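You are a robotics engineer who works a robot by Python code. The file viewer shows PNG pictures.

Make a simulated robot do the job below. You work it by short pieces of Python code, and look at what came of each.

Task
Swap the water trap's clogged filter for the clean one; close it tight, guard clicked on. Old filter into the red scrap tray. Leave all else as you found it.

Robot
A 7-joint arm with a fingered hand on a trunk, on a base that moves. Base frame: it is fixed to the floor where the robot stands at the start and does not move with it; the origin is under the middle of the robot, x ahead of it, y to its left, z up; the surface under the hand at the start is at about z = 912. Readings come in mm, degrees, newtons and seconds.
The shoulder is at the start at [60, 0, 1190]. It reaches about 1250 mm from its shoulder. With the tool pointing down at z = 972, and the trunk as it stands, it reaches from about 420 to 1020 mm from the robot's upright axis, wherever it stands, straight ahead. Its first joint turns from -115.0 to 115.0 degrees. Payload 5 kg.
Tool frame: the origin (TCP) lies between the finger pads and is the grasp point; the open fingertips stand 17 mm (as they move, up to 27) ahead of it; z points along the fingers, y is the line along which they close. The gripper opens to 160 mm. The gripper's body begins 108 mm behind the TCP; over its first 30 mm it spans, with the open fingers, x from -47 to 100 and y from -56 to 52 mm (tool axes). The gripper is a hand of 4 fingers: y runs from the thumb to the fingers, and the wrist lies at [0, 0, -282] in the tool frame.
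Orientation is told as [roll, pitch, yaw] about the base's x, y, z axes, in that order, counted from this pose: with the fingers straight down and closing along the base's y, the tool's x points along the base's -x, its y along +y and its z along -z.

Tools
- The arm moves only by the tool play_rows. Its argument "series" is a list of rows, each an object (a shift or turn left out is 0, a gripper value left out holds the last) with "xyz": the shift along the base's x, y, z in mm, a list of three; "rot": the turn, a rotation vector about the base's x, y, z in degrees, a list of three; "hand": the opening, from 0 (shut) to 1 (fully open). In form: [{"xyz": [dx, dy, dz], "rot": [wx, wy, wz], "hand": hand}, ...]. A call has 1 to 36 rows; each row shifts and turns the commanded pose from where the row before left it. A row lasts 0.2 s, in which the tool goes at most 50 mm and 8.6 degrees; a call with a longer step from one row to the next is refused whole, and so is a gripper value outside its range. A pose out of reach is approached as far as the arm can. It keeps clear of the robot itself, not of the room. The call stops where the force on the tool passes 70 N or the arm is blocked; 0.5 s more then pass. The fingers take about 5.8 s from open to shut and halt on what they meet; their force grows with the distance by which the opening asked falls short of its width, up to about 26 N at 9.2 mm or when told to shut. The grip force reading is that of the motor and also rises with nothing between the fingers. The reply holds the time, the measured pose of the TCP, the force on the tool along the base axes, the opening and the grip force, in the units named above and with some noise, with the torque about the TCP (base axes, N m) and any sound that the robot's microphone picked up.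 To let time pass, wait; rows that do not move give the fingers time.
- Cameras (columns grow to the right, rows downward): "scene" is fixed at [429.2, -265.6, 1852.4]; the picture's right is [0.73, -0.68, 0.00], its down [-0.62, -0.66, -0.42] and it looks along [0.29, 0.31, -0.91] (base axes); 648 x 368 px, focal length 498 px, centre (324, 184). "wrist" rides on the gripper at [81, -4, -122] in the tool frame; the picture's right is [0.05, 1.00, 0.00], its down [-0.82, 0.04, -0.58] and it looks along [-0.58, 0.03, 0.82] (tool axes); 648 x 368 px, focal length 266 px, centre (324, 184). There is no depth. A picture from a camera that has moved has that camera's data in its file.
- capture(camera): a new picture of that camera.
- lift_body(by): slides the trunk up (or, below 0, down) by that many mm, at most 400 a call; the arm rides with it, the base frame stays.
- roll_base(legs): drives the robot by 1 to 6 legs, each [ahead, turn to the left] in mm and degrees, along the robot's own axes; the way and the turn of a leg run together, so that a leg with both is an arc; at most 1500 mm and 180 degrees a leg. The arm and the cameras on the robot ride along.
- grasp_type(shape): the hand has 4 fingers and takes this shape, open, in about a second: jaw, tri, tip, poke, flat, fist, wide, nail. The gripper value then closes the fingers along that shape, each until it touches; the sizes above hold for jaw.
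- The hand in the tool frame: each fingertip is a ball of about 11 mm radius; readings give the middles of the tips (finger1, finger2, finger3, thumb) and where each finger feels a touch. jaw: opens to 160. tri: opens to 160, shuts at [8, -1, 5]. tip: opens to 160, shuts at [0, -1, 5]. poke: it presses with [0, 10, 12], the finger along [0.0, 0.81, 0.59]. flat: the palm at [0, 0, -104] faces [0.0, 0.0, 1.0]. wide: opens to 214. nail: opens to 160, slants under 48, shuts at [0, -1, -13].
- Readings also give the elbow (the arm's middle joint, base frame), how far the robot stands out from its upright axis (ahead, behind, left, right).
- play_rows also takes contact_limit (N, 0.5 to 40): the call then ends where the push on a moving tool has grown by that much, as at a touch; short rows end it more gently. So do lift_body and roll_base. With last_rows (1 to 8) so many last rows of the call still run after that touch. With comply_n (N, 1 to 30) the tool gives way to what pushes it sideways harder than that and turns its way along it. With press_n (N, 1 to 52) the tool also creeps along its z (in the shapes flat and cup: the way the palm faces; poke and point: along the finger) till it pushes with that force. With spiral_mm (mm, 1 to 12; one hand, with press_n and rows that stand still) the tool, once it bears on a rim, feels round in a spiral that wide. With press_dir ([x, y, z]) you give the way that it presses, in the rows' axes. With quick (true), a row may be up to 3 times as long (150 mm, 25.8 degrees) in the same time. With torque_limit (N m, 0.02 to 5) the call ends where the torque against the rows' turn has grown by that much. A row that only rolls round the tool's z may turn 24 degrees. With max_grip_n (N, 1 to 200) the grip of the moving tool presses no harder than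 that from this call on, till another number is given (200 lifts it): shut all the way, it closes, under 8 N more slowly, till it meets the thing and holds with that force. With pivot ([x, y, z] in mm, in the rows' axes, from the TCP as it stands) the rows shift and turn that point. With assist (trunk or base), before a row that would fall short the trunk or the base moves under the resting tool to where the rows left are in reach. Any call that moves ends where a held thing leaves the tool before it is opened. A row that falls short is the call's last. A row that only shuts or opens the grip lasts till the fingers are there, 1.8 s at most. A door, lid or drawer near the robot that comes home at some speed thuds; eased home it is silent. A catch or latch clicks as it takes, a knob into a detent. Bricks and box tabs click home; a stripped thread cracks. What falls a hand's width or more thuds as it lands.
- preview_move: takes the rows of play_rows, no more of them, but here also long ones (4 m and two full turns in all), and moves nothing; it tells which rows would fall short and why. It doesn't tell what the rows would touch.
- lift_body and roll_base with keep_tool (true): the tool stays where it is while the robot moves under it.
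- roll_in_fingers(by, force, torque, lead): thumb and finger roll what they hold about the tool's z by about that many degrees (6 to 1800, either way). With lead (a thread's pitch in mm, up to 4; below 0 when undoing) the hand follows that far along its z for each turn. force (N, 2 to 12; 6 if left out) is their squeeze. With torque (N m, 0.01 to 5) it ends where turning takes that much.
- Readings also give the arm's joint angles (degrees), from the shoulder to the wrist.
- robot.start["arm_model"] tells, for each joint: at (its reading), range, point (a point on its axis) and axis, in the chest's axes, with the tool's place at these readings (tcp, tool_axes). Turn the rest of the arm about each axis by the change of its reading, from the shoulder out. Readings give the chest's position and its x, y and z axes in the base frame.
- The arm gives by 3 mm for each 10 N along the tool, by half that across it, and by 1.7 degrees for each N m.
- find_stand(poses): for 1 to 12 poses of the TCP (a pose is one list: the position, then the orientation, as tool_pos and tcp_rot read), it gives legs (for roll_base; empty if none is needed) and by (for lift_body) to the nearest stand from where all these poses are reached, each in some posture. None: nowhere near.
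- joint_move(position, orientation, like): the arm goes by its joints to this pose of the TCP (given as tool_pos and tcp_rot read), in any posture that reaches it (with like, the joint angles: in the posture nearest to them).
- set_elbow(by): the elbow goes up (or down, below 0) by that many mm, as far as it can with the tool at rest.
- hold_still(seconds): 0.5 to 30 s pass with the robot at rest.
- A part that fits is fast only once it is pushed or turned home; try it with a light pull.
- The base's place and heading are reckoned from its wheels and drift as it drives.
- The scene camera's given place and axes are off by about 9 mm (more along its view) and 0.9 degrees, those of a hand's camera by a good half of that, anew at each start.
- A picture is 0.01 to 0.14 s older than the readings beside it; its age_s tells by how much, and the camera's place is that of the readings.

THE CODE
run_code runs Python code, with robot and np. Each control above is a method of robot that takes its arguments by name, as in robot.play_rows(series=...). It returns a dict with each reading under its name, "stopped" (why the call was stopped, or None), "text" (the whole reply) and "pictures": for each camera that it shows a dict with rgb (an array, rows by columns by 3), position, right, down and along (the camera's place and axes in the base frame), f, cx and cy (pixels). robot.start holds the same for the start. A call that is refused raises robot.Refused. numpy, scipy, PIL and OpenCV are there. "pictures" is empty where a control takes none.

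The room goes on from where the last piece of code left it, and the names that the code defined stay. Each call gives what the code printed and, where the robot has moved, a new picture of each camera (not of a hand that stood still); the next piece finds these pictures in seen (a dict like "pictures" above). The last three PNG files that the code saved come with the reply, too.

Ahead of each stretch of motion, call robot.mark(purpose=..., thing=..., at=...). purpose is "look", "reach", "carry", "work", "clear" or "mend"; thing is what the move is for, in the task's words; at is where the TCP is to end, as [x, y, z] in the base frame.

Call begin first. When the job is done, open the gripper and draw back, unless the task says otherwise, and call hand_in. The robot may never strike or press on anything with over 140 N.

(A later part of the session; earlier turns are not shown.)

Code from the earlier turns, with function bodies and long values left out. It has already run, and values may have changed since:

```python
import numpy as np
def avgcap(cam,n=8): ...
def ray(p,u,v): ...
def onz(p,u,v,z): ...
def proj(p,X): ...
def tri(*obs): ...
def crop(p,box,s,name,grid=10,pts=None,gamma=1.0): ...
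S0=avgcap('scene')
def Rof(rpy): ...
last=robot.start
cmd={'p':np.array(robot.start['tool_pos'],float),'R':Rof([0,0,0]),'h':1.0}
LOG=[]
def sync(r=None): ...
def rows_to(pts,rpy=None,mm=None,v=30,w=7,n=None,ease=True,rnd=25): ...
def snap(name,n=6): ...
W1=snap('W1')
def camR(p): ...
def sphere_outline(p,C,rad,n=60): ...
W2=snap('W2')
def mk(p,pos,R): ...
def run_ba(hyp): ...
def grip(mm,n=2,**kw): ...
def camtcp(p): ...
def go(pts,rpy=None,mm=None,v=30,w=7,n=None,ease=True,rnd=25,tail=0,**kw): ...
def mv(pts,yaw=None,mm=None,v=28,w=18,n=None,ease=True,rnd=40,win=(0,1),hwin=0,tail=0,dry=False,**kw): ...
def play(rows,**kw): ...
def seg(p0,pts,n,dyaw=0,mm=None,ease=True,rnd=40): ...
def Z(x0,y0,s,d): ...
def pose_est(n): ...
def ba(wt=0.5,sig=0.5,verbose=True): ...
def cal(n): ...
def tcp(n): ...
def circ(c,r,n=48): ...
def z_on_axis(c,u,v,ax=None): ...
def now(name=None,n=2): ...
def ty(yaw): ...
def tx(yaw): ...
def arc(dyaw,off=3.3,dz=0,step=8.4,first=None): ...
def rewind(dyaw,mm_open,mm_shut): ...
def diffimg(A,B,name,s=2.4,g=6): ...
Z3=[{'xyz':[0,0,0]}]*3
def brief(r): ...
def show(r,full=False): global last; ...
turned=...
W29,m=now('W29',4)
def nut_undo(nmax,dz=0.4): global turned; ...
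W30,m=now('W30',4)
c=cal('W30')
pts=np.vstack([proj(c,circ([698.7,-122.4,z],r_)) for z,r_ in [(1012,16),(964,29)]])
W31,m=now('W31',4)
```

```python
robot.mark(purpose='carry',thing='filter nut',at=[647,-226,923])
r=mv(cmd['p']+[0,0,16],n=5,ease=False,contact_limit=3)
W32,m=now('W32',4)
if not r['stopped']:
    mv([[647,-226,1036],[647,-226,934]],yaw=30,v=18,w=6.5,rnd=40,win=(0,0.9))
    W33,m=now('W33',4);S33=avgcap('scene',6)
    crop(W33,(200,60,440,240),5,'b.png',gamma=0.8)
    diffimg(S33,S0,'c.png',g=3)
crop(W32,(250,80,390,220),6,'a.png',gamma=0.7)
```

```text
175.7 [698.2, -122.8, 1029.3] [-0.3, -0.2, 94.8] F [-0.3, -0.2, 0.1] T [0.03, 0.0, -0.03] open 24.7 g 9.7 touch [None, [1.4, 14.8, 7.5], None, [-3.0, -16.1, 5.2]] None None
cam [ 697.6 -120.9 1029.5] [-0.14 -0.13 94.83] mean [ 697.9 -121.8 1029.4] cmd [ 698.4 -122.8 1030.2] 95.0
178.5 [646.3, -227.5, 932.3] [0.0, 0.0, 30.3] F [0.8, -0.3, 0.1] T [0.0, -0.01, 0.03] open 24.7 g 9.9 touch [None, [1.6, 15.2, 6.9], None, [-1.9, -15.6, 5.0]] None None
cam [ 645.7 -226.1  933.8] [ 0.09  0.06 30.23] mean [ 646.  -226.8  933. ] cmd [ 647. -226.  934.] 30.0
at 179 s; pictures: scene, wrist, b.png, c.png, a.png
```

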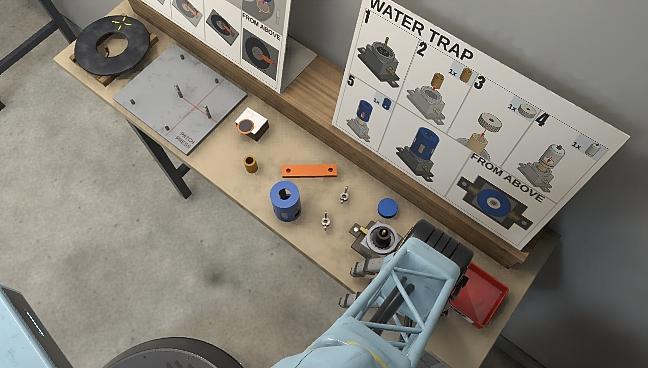

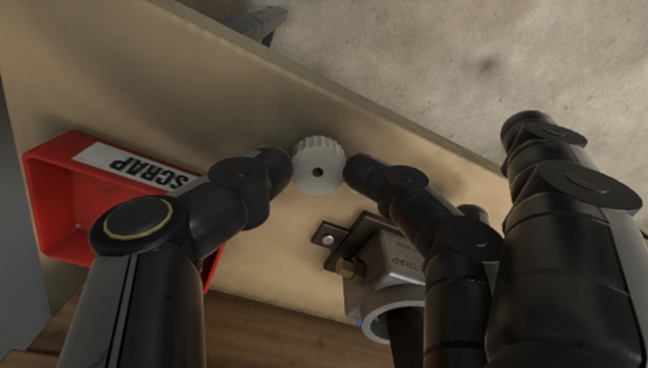

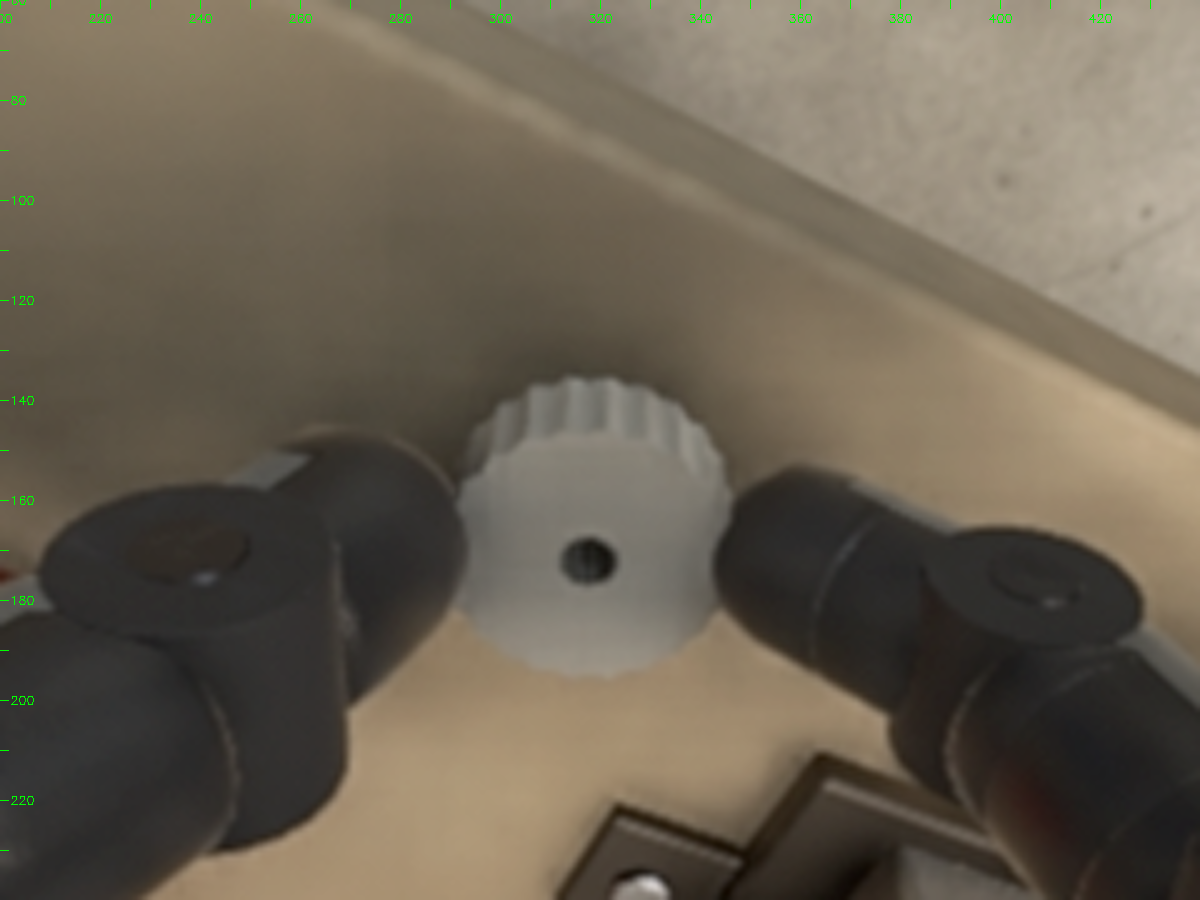

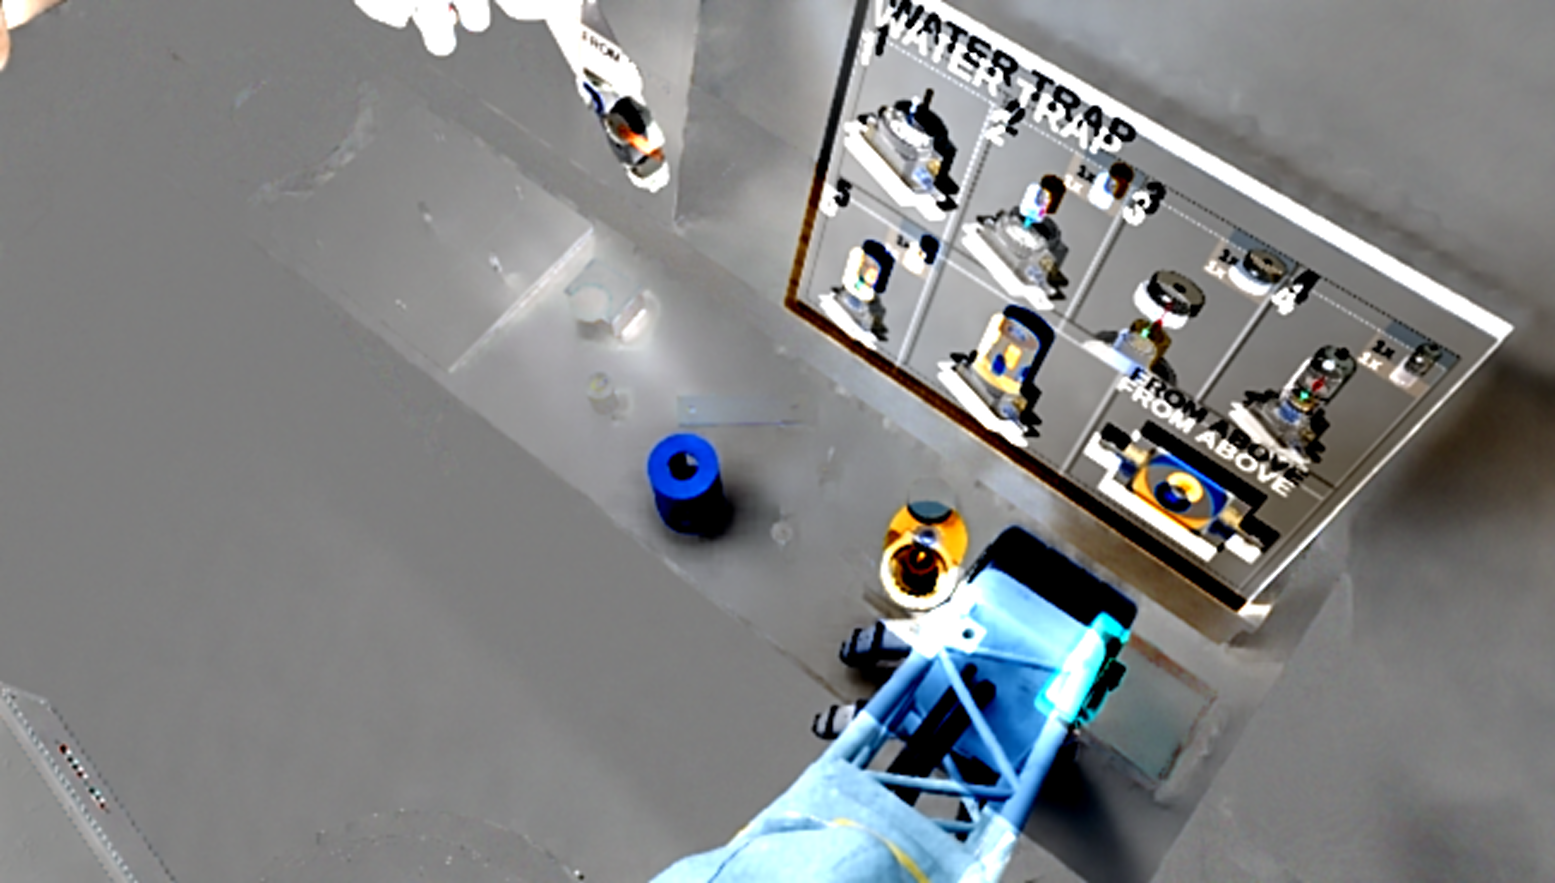

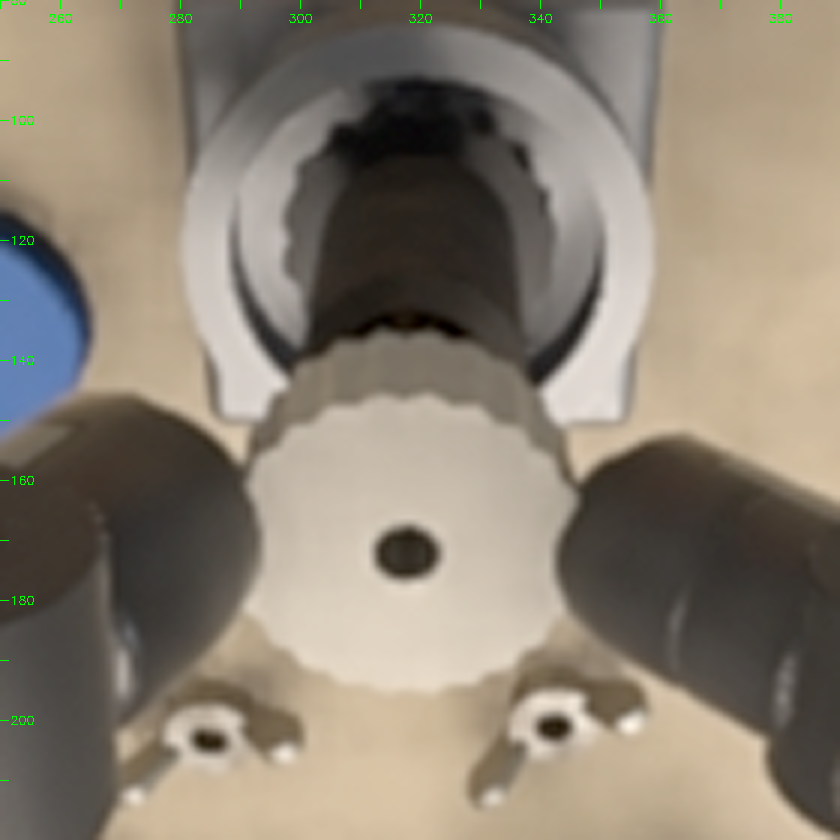

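```python
r=mv([647,-226,916],n=12,ease=False,contact_limit=2.5)
W34,m=now('W34',2)
NUT_PICK=dict(p=cmd['p'].copy(),m=m.copy(),yaw=cmd['yaw'])
robot.mark(purpose='clear',thing='filter nut',at=[647,-226,960])
play([{'hand':43/160}])
W35,m=now('W35',6)
print(last['fingertips'])
crop(W34,(240,100,400,220),6,'a.png',gamma=0.8);crop(W35,(240,100,400,220),6,'b.png',gamma=0.8)
crop(W35,(180,0,648,200),3.3,'c.png',grid=20)
c=cal('W35')
for uv in [(180,0),(648,0),(500,170),(400,0)]: print(uv,onz(c,*uv,0))
```

```text
181.3 [646.2, -225.2, 919.5] [-0.1, 0.0, 30.3] F [-0.1, 0.3, 1.0] T [0.01, 0.0, 0.0] open 24.8 g 10.1 touch [None, [1.3, 16.7, 6.7], None, [-2.1, -17.2, 5.7]] None stopped in row 11: the force on the tool changed by as much as was asked; the commanded pose now lies on the row's line, as far along as the tool got
cam [ 645.9 -226.   920.4] [ 0.12  0.1  30.29] mean [ 646.  -225.6  920. ] cmd [ 647.  -226.   919.5] 30.0
183.0 [646.2, -225.2, 919.2] [0.0, 0.0, 30.3] F [0.01, -0.13, 0.65] T [-0.04, 0.01, 0.01] open 45.2 g 0.1 touch None None None
cam [ 646.  -226.1  920.1] [ 0.12  0.1  30.29] mean [ 646.1 -225.6  919.6] cmd [ 647.  -226.   919.5] 30.0
[[30.3, 123.2, -15.0], [0.7, 32.9, 6.4], [-28.9, 125.3, -15.3], [0.1, -34.5, 3.8]]
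(180, 0) [ 847.97914328 -641.50885615    0.        ]
(648, 0) [  6.51339153 611.40763914   0.        ]
(500, 170) [673.10736665 783.16140721   0.        ]
(400, 0) [453.20366378 -53.70036938   0.        ]
at 183 s; pictures: scene, wrist, a.png, b.png, c.png
```

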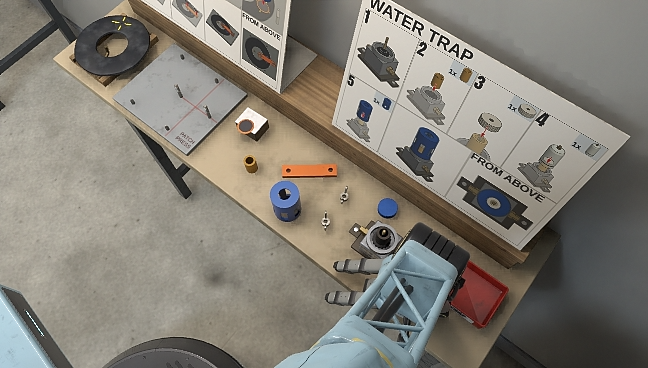

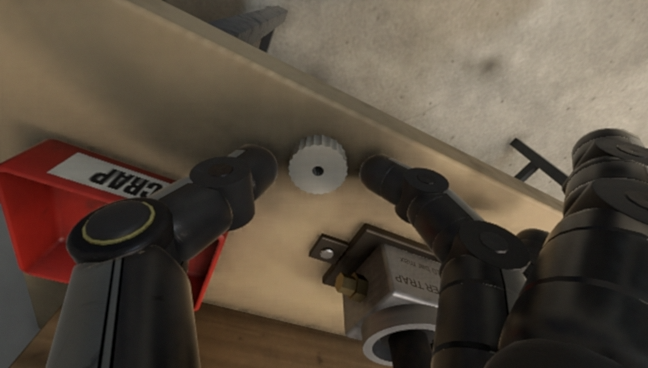

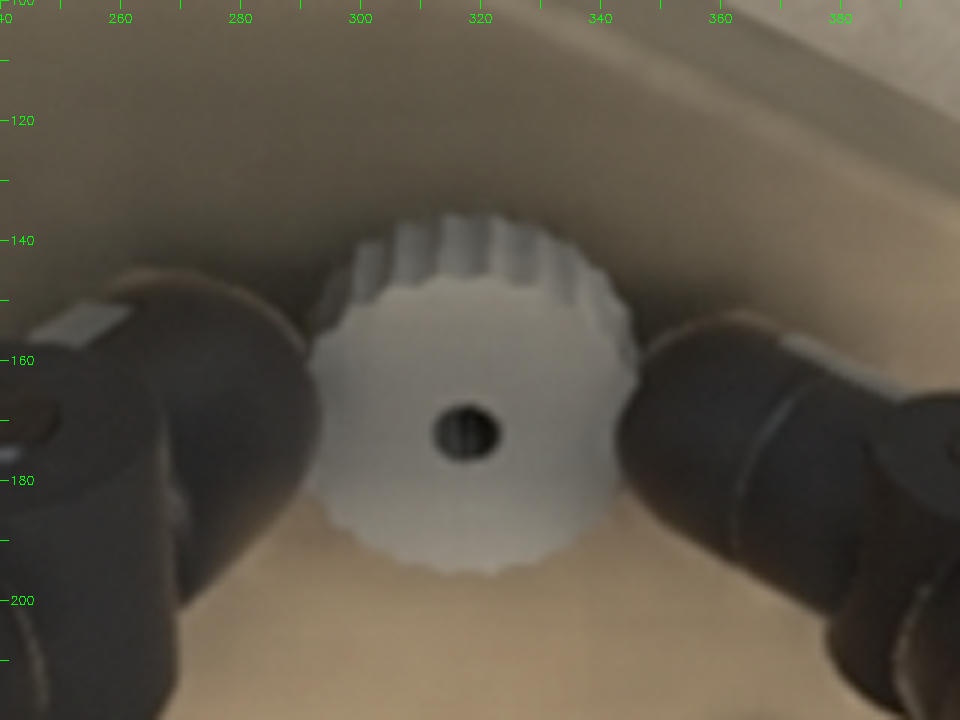

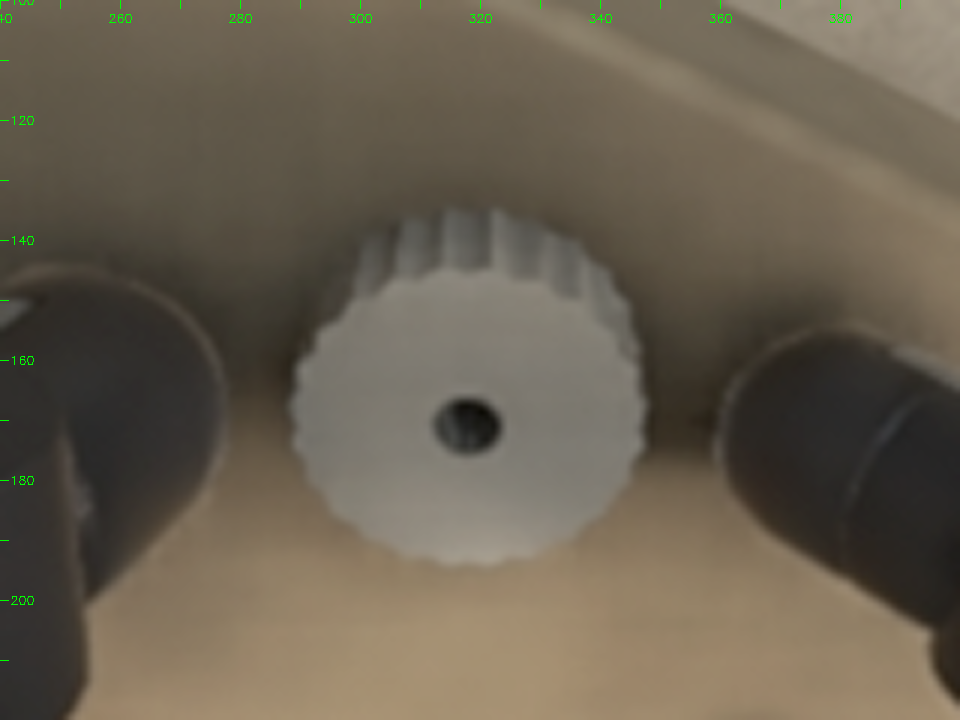

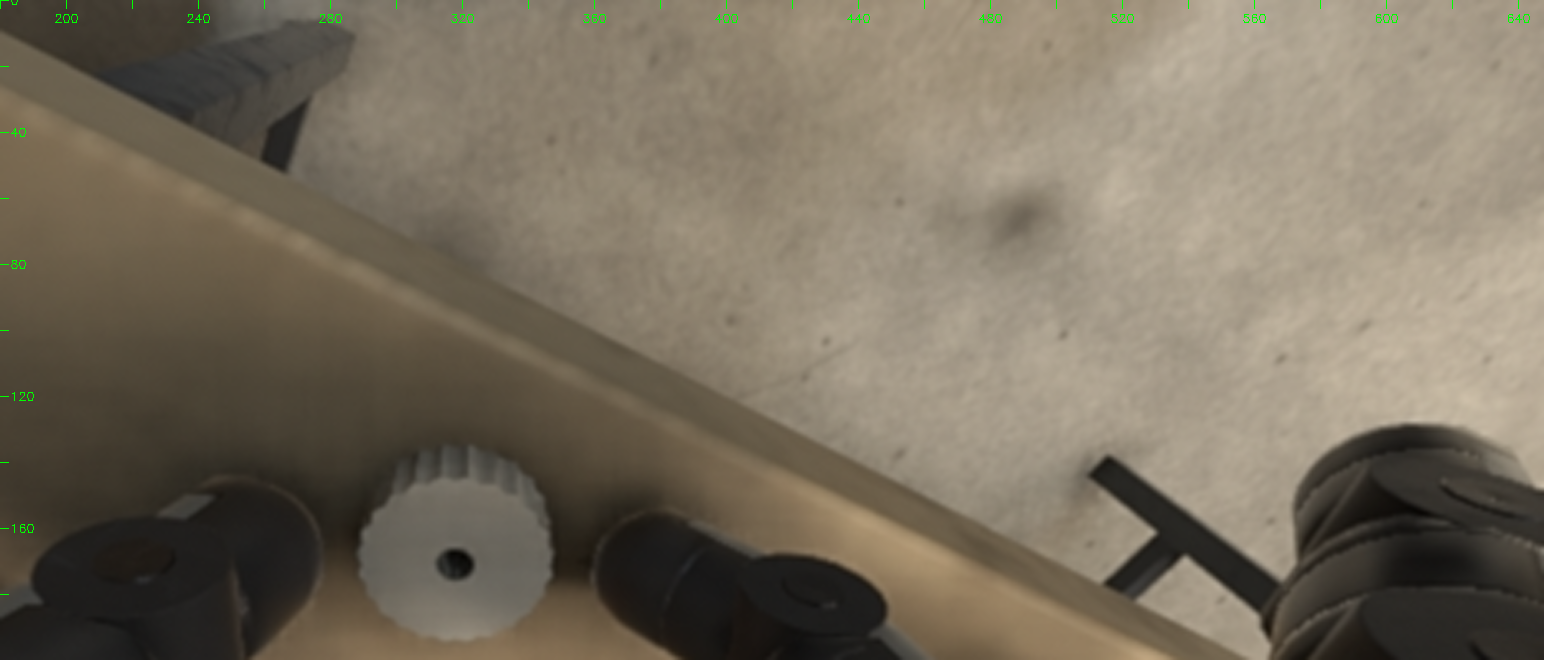

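```python
crop(W2,(60,50,240,170),7,'a.png')
crop(W1,(0,20,140,130),7,'b.png')
robot.mark(purpose='reach',thing='clogged filter',at=[698.6,-121.7,993])
mv([[647,-226,1042],[698.3,-122.4,1042],[698.3,-122.4,993.5]],yaw=20,mm=38,hwin=0.3,v=20,w=6.5,rnd=35,win=(0.3,0.9),tail=1)
W36,m=now('W36',4)
c=cal('W36')
pts=np.vstack([proj(c,circ([698.7,-122.4,z],r_)) for z,r_ in [(995.5,12),(964,29),(1006,2.3),(959.5,12)]])
crop(W36,(250,80,390,220),7,'c.png',gamma=0.6,pts=pts)
```

```text
186.3 [696.9, -123.3, 992.6] [0.2, -0.2, 20.1] F [0.8, -1.3, 0.2] T [0.03, 0.0, 0.0] open 37.1 g 0.1 touch None None None
cam [ 697.8 -121.9  994.7] [ 0.25 -0.19 19.95] mean [ 697.3 -122.6  993.6] cmd [ 698.3 -122.4  993.5] 20.0
at 186 s; pictures: scene, wrist, a.png, b.png, c.png
```

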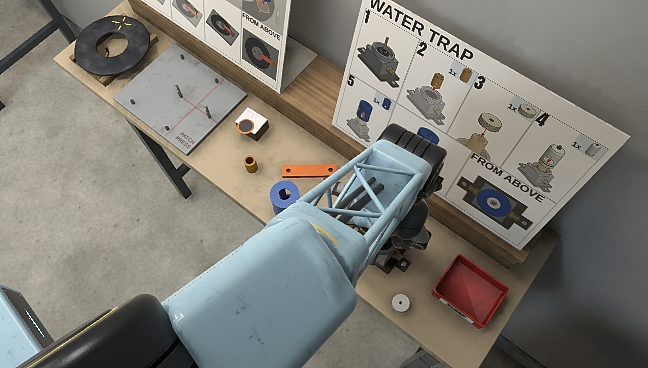

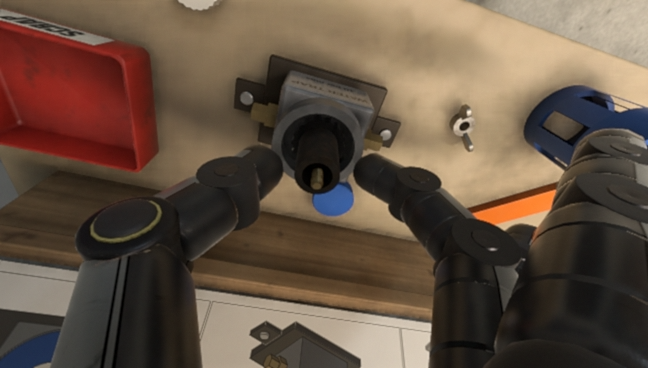

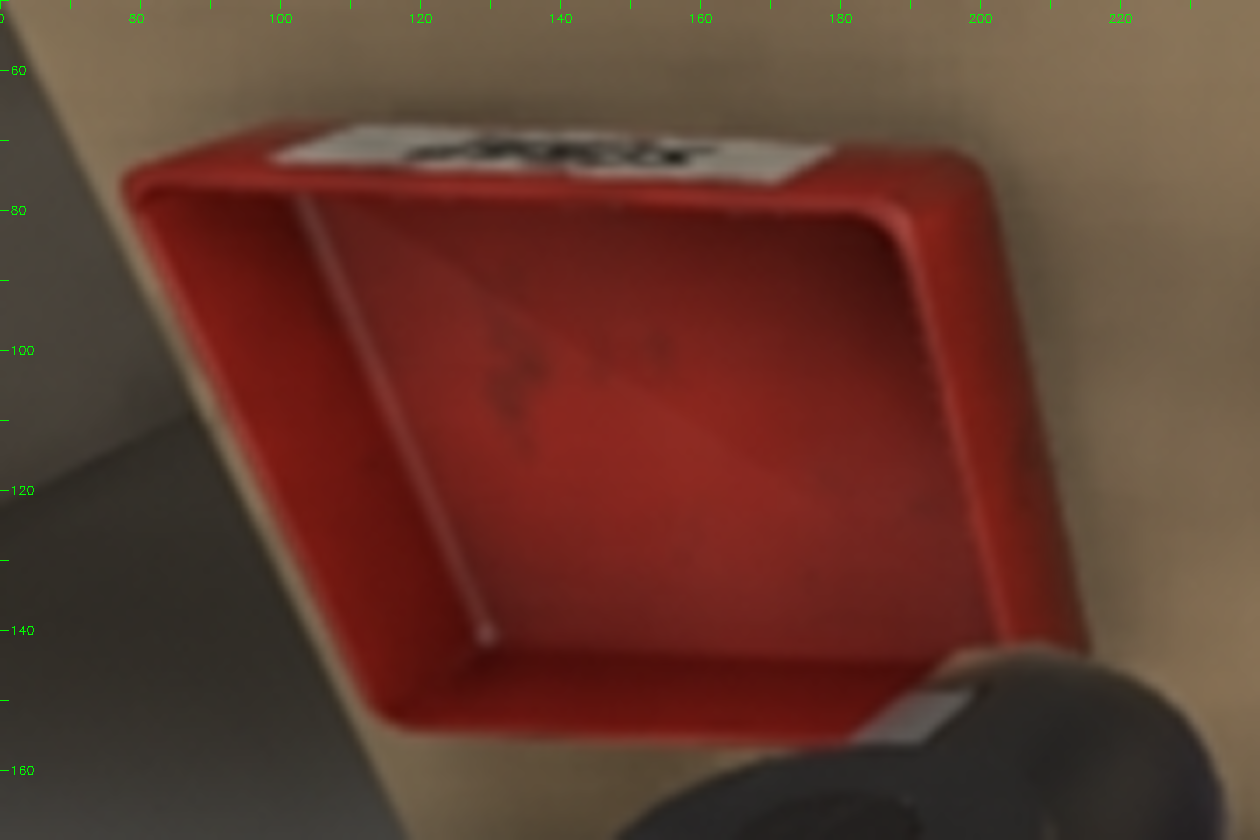

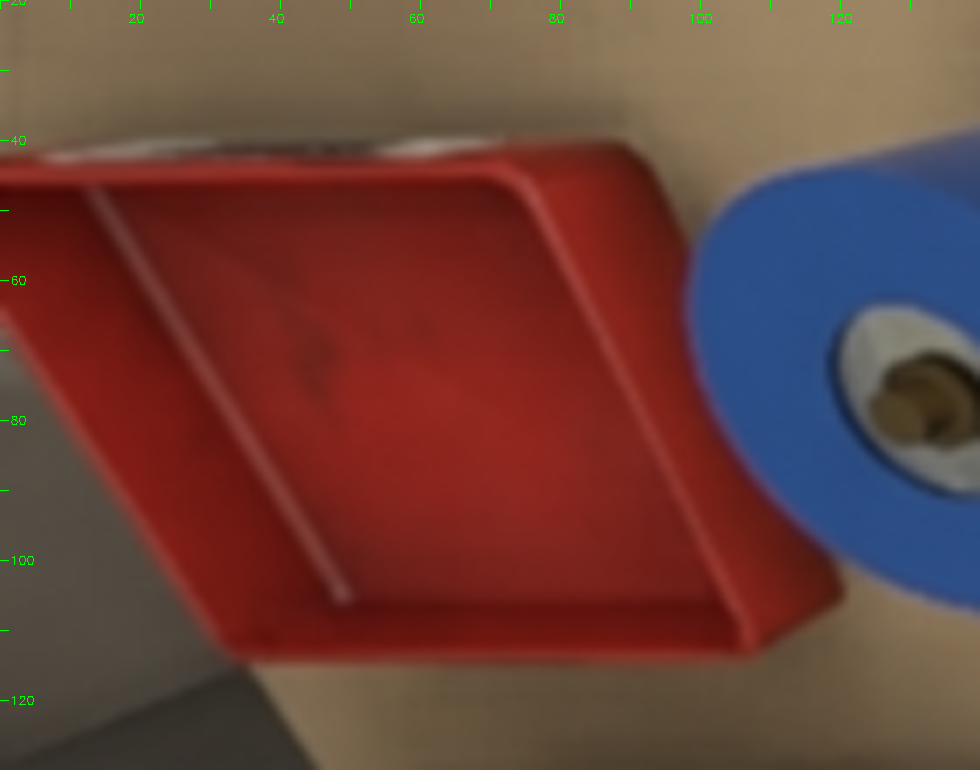

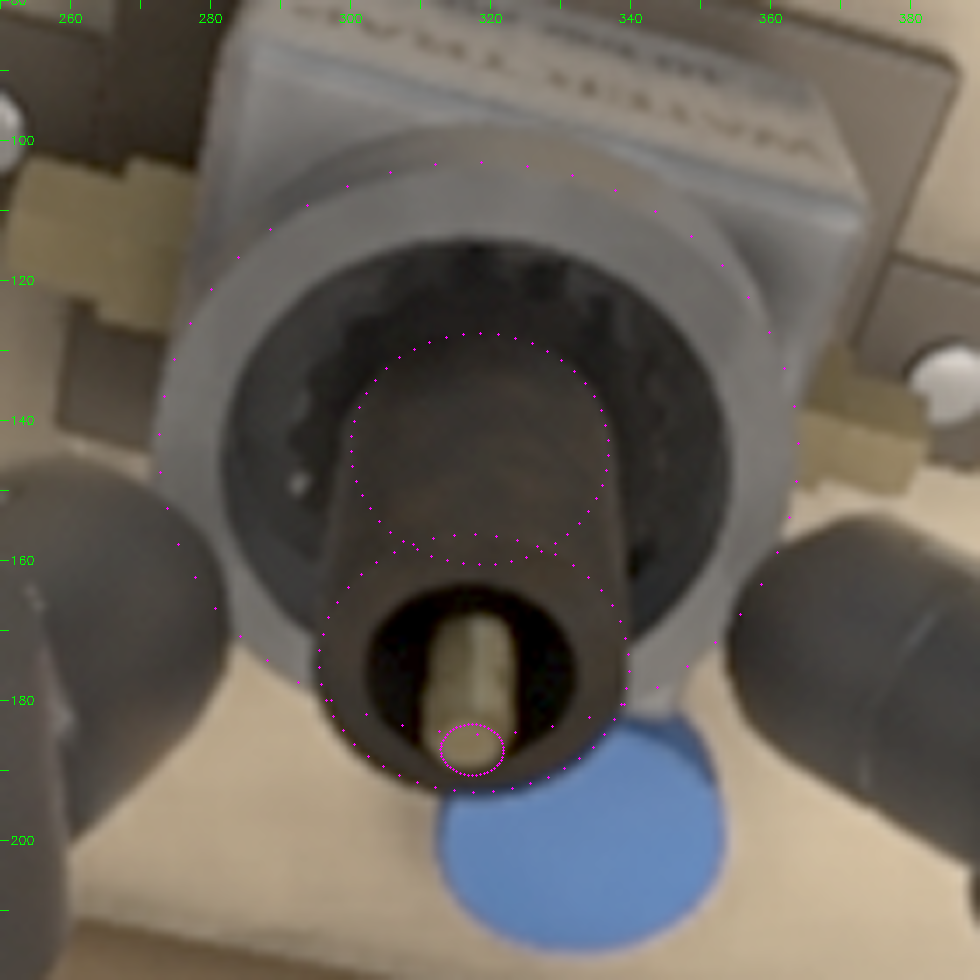

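```python
c1_,c2_=cal('W1'),cal('W2')
print('tray rim FL',tri((c1_,516/7,20+174/7),(c2_,60+893/7,50+216/7)))
print('tray rim BR',tri((c1_,232/7,20+655/7),(c2_,60+387/7,50+722/7)))
print('tray floor BR',tri((c1_,345/7,20+600/7),(c2_,60+487/7,50+637/7)))
print('rim BL',onz(c1_,748/7,20+655/7,937),'rim FR',onz(c2_,60+132/7,50+182/7,937))
c=cal('W36')
print('riser foot',onz(c,160,181,905),onz(c,60,168,905),onz(cal('W3'),300,200.5,905))
play([{'xyz':[1.0,0.6,0]},{'hand':12/160}]+Z3,max_grip_n=10)
W37,m=now('W37',3)
FILT_SEAT=dict(p=cmd['p'].copy(),m=m.copy(),yaw=cmd['yaw'])
robot.mark(purpose='carry',thing='clogged filter',at=[750,-300,941])
r=mv(cmd['p']+[0,0,10],n=3,ease=False,contact_limit=6)
if not r['stopped']: mv(cmd['p']+[0,0,48],v=12)
W38,m=now('W38',4)
crop(W37,(250,80,390,220),6,'a.png',gamma=0.6);crop(W38,(250,60,390,220),6,'b.png',gamma=0.6)
```

```text
tray rim FL (array([ 704.60957929, -252.76952728,  935.75629345]), [0.0, 0.0])
tray rim BR (array([ 804.18492335, -345.10130624,  935.30843863]), [0.5, 0.5])
tray floor BR (array([ 802.18076945, -344.32996522,  908.06885918]), [0.6, 0.6])
rim BL [ 789.96637448 -241.09091911  937.        ] rim FR [ 718.46435964 -355.12311529  937.        ]
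riser foot [ 821.40888941 -237.03933199  905.        ] [ 842.50068419 -323.03034896  905.        ] [ 817.97012137 -128.18304347  905.        ]
188.0 [697.9, -121.9, 992.3] [0.2, -0.2, 20.1] F [-0.12, 0.3, -0.13] T [-0.03, 0.04, -0.02] open 21.3 g 10.4 touch [None, [0.1, 11.0, 5.5], None, [0.1, -12.9, 3.8]] None None
cam [ 698.6 -121.5  994.5] [ 0.22 -0.19 20.05] mean [ 698.2 -121.7  993.4] cmd [ 699.3 -121.8  993.5] 20.0
189.0 [699.1, -122.6, 1001.6] [0.2, -0.2, 20.1] F [0.0, 0.0, -0.9] T [0.02, -0.01, 0.0] open 21.3 g 9.9 touch [None, [-0.1, 11.8, 5.1], None, [0.1, -12.8, 4.1]] None None
190.2 [698.4, -121.7, 1050.8] [0.2, -0.2, 20.1] F [0.7, 0.0, -1.0] T [0.0, -0.01, 0.03] open 21.3 g 10.3 touch [None, [0.4, 11.5, 6.2], None, [0.5, -12.6, 3.1]] None None
cam [ 698.9 -121.1 1052.2] [ 0.26 -0.16 19.89] mean [ 698.6 -121.4 1051.5] cmd [ 699.3 -121.8 1051.5] 20.0
at 190 s; pictures: scene, wrist, a.png, b.png
```

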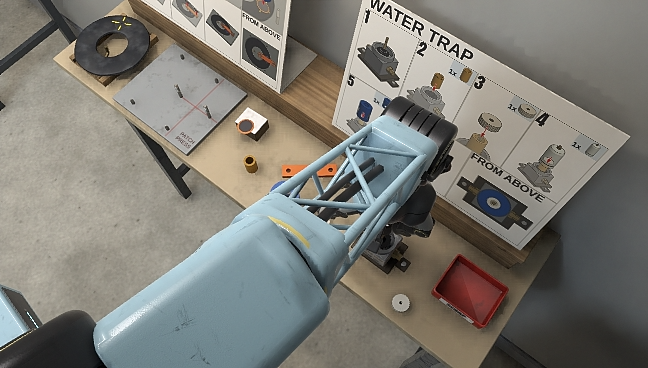

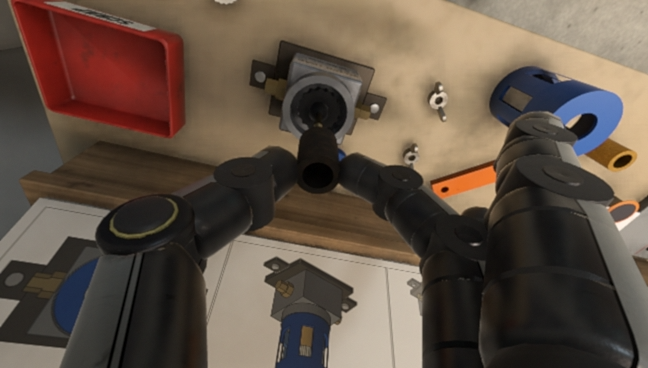

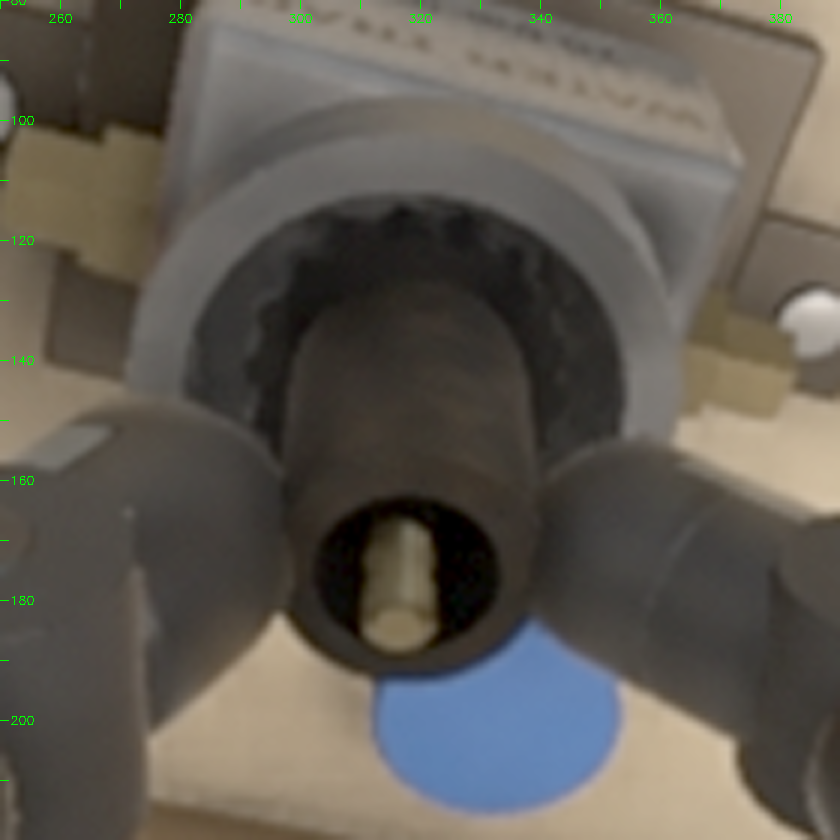

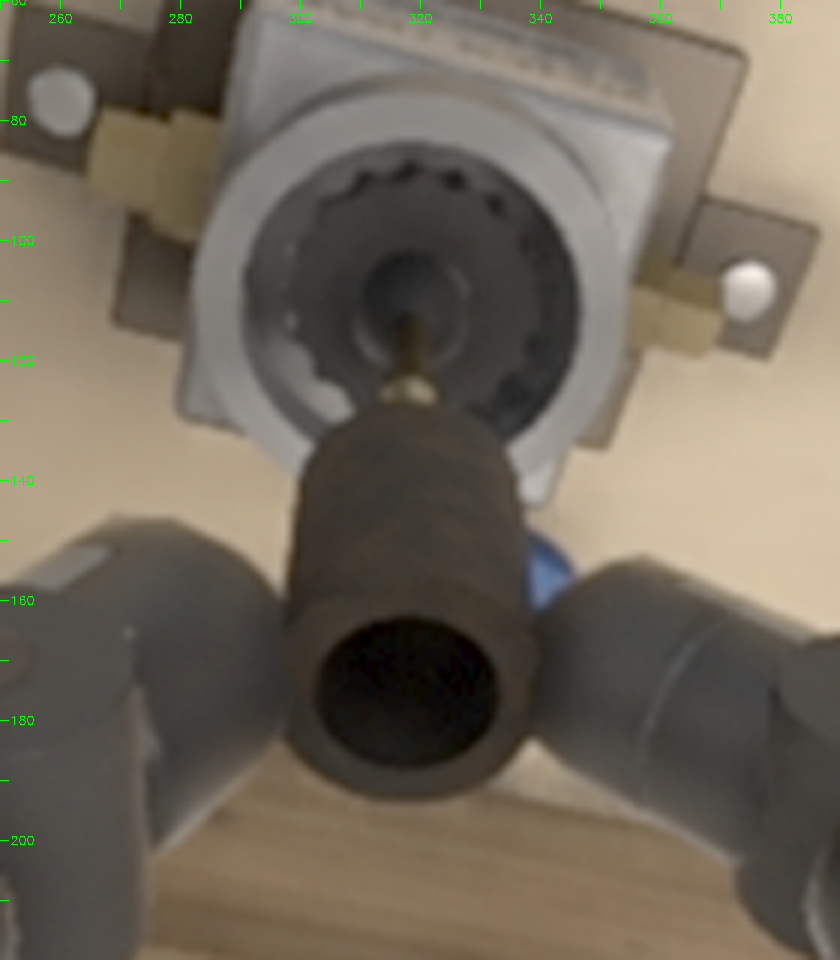

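```python
mv([[749,-298,1051],[749,-298,952]],yaw=12,v=20,w=6.5,rnd=35,win=(0,0.7))
r=mv([749,-298,936],n=8,ease=False,contact_limit=2.5)
W39,m=now('W39',2)
robot.mark(purpose='clear',thing='clogged filter',at=[749,-298,1000])
play([{'hand':35/160}])
W40,m=now('W40',4)
crop(W40,(0,0,648,368),2.4,'a.png',grid=20,gamma=0.7)
```

```text
193.4 [749.1, -299.0, 951.5] [-0.1, -0.2, 11.7] F [0.4, -0.1, 0.1] T [-0.02, -0.01, 0.03] open 21.3 g 9.8 touch [None, [-0.4, 11.9, 5.1], None, [0.2, -14.6, 4.4]] None None
195.4 [748.2, -298.7, 940.5] [0.0, -0.2, 11.7] F [-0.1, -0.9, 2.0] T [0.0, -0.01, -0.03] open 21.5 g 10.4 touch [None, [0.5, 12.3, 5.6], None, [-0.4, -13.3, 3.4]] None stopped in row 7: the force on the tool changed by as much as was asked; the commanded pose now lies on the row's line, as far along as the tool got
cam [ 748.5 -296.9  941.7] [ 0.01 -0.21 11.81] mean [ 748.4 -297.8  941.1] cmd [ 749.  -298.   940.5] 12.0
196.9 [748.6, -299.6, 940.6] [-0.1, -0.2, 11.7] F [-0.04, 0.0, 0.55] T [-0.03, -0.01, 0.02] open 36.3 g 0.1 touch None None None
cam [ 748.1 -299.3  940.7] [-0.02 -0.19 11.74] mean [ 748.4 -299.5  940.6] cmd [ 749.  -298.   940.5] 12.0
at 197 s; pictures: scene, wrist, a.png
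```

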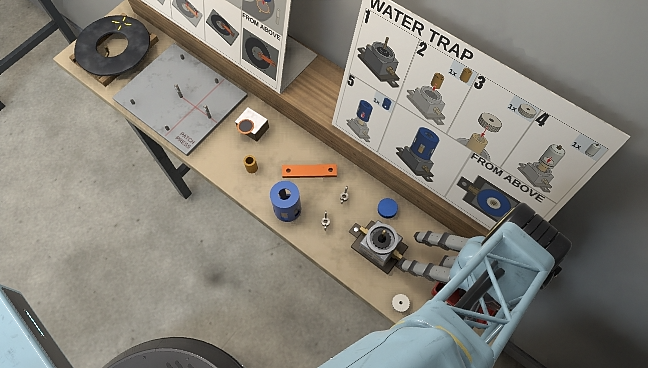

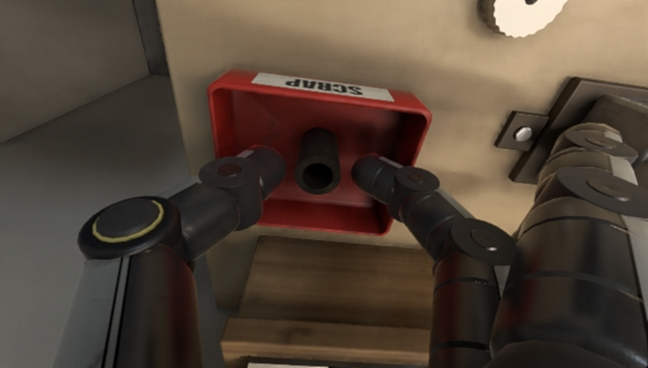

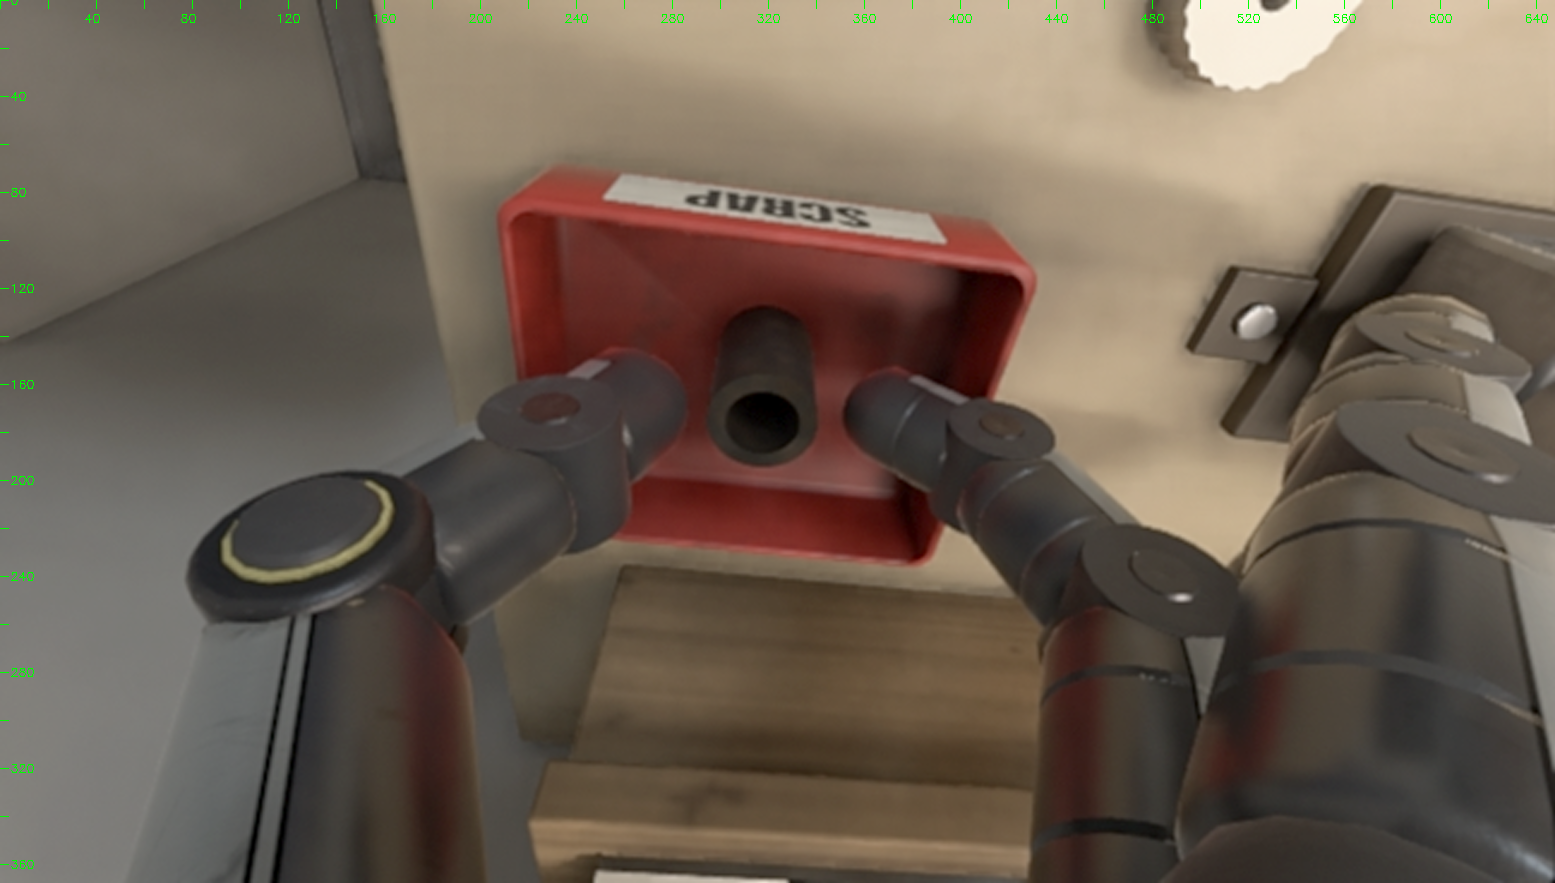

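```python
robot.mark(purpose='reach',thing='clean filter',at=[630.5,185,939])
mv([[749,-298,1060],[630.5,184.5,1060],[630.5,184.5,972]],yaw=55,mm=40,hwin=0.3,v=30,w=6.5,rnd=45,win=(0.25,0.8),tail=1)
W41,m=now('W41',6);S41=avgcap('scene',8)
c=cal('W41')
pts=np.vstack([proj(c,circ([630.7,184.7,z],r_)) for z,r_ in [(940.5,12),(940.5,8),(905,12)]])
crop(W41,(270,80,370,180),9,'a.png',pts=pts)
diffimg(S41,S0,'b.png',g=3)
crop(W41,(0,0,648,368),2.4,'c.png',grid=20,gamma=0.7)
```

```text
201.9 [630.7, 183.6, 971.3] [-0.1, -0.2, 55.1] F [-0.3, 0.8, -0.4] T [-0.02, -0.01, 0.02] open 40.0 g 0.0 touch None None None
cam [631.3 184.  973.8] [-0.22 -0.05 55.19] mean [631.  183.8 972.6] cmd [630.5 184.5 972. ] 55.0
at 202 s; pictures: scene, wrist, a.png, b.png, c.png
```

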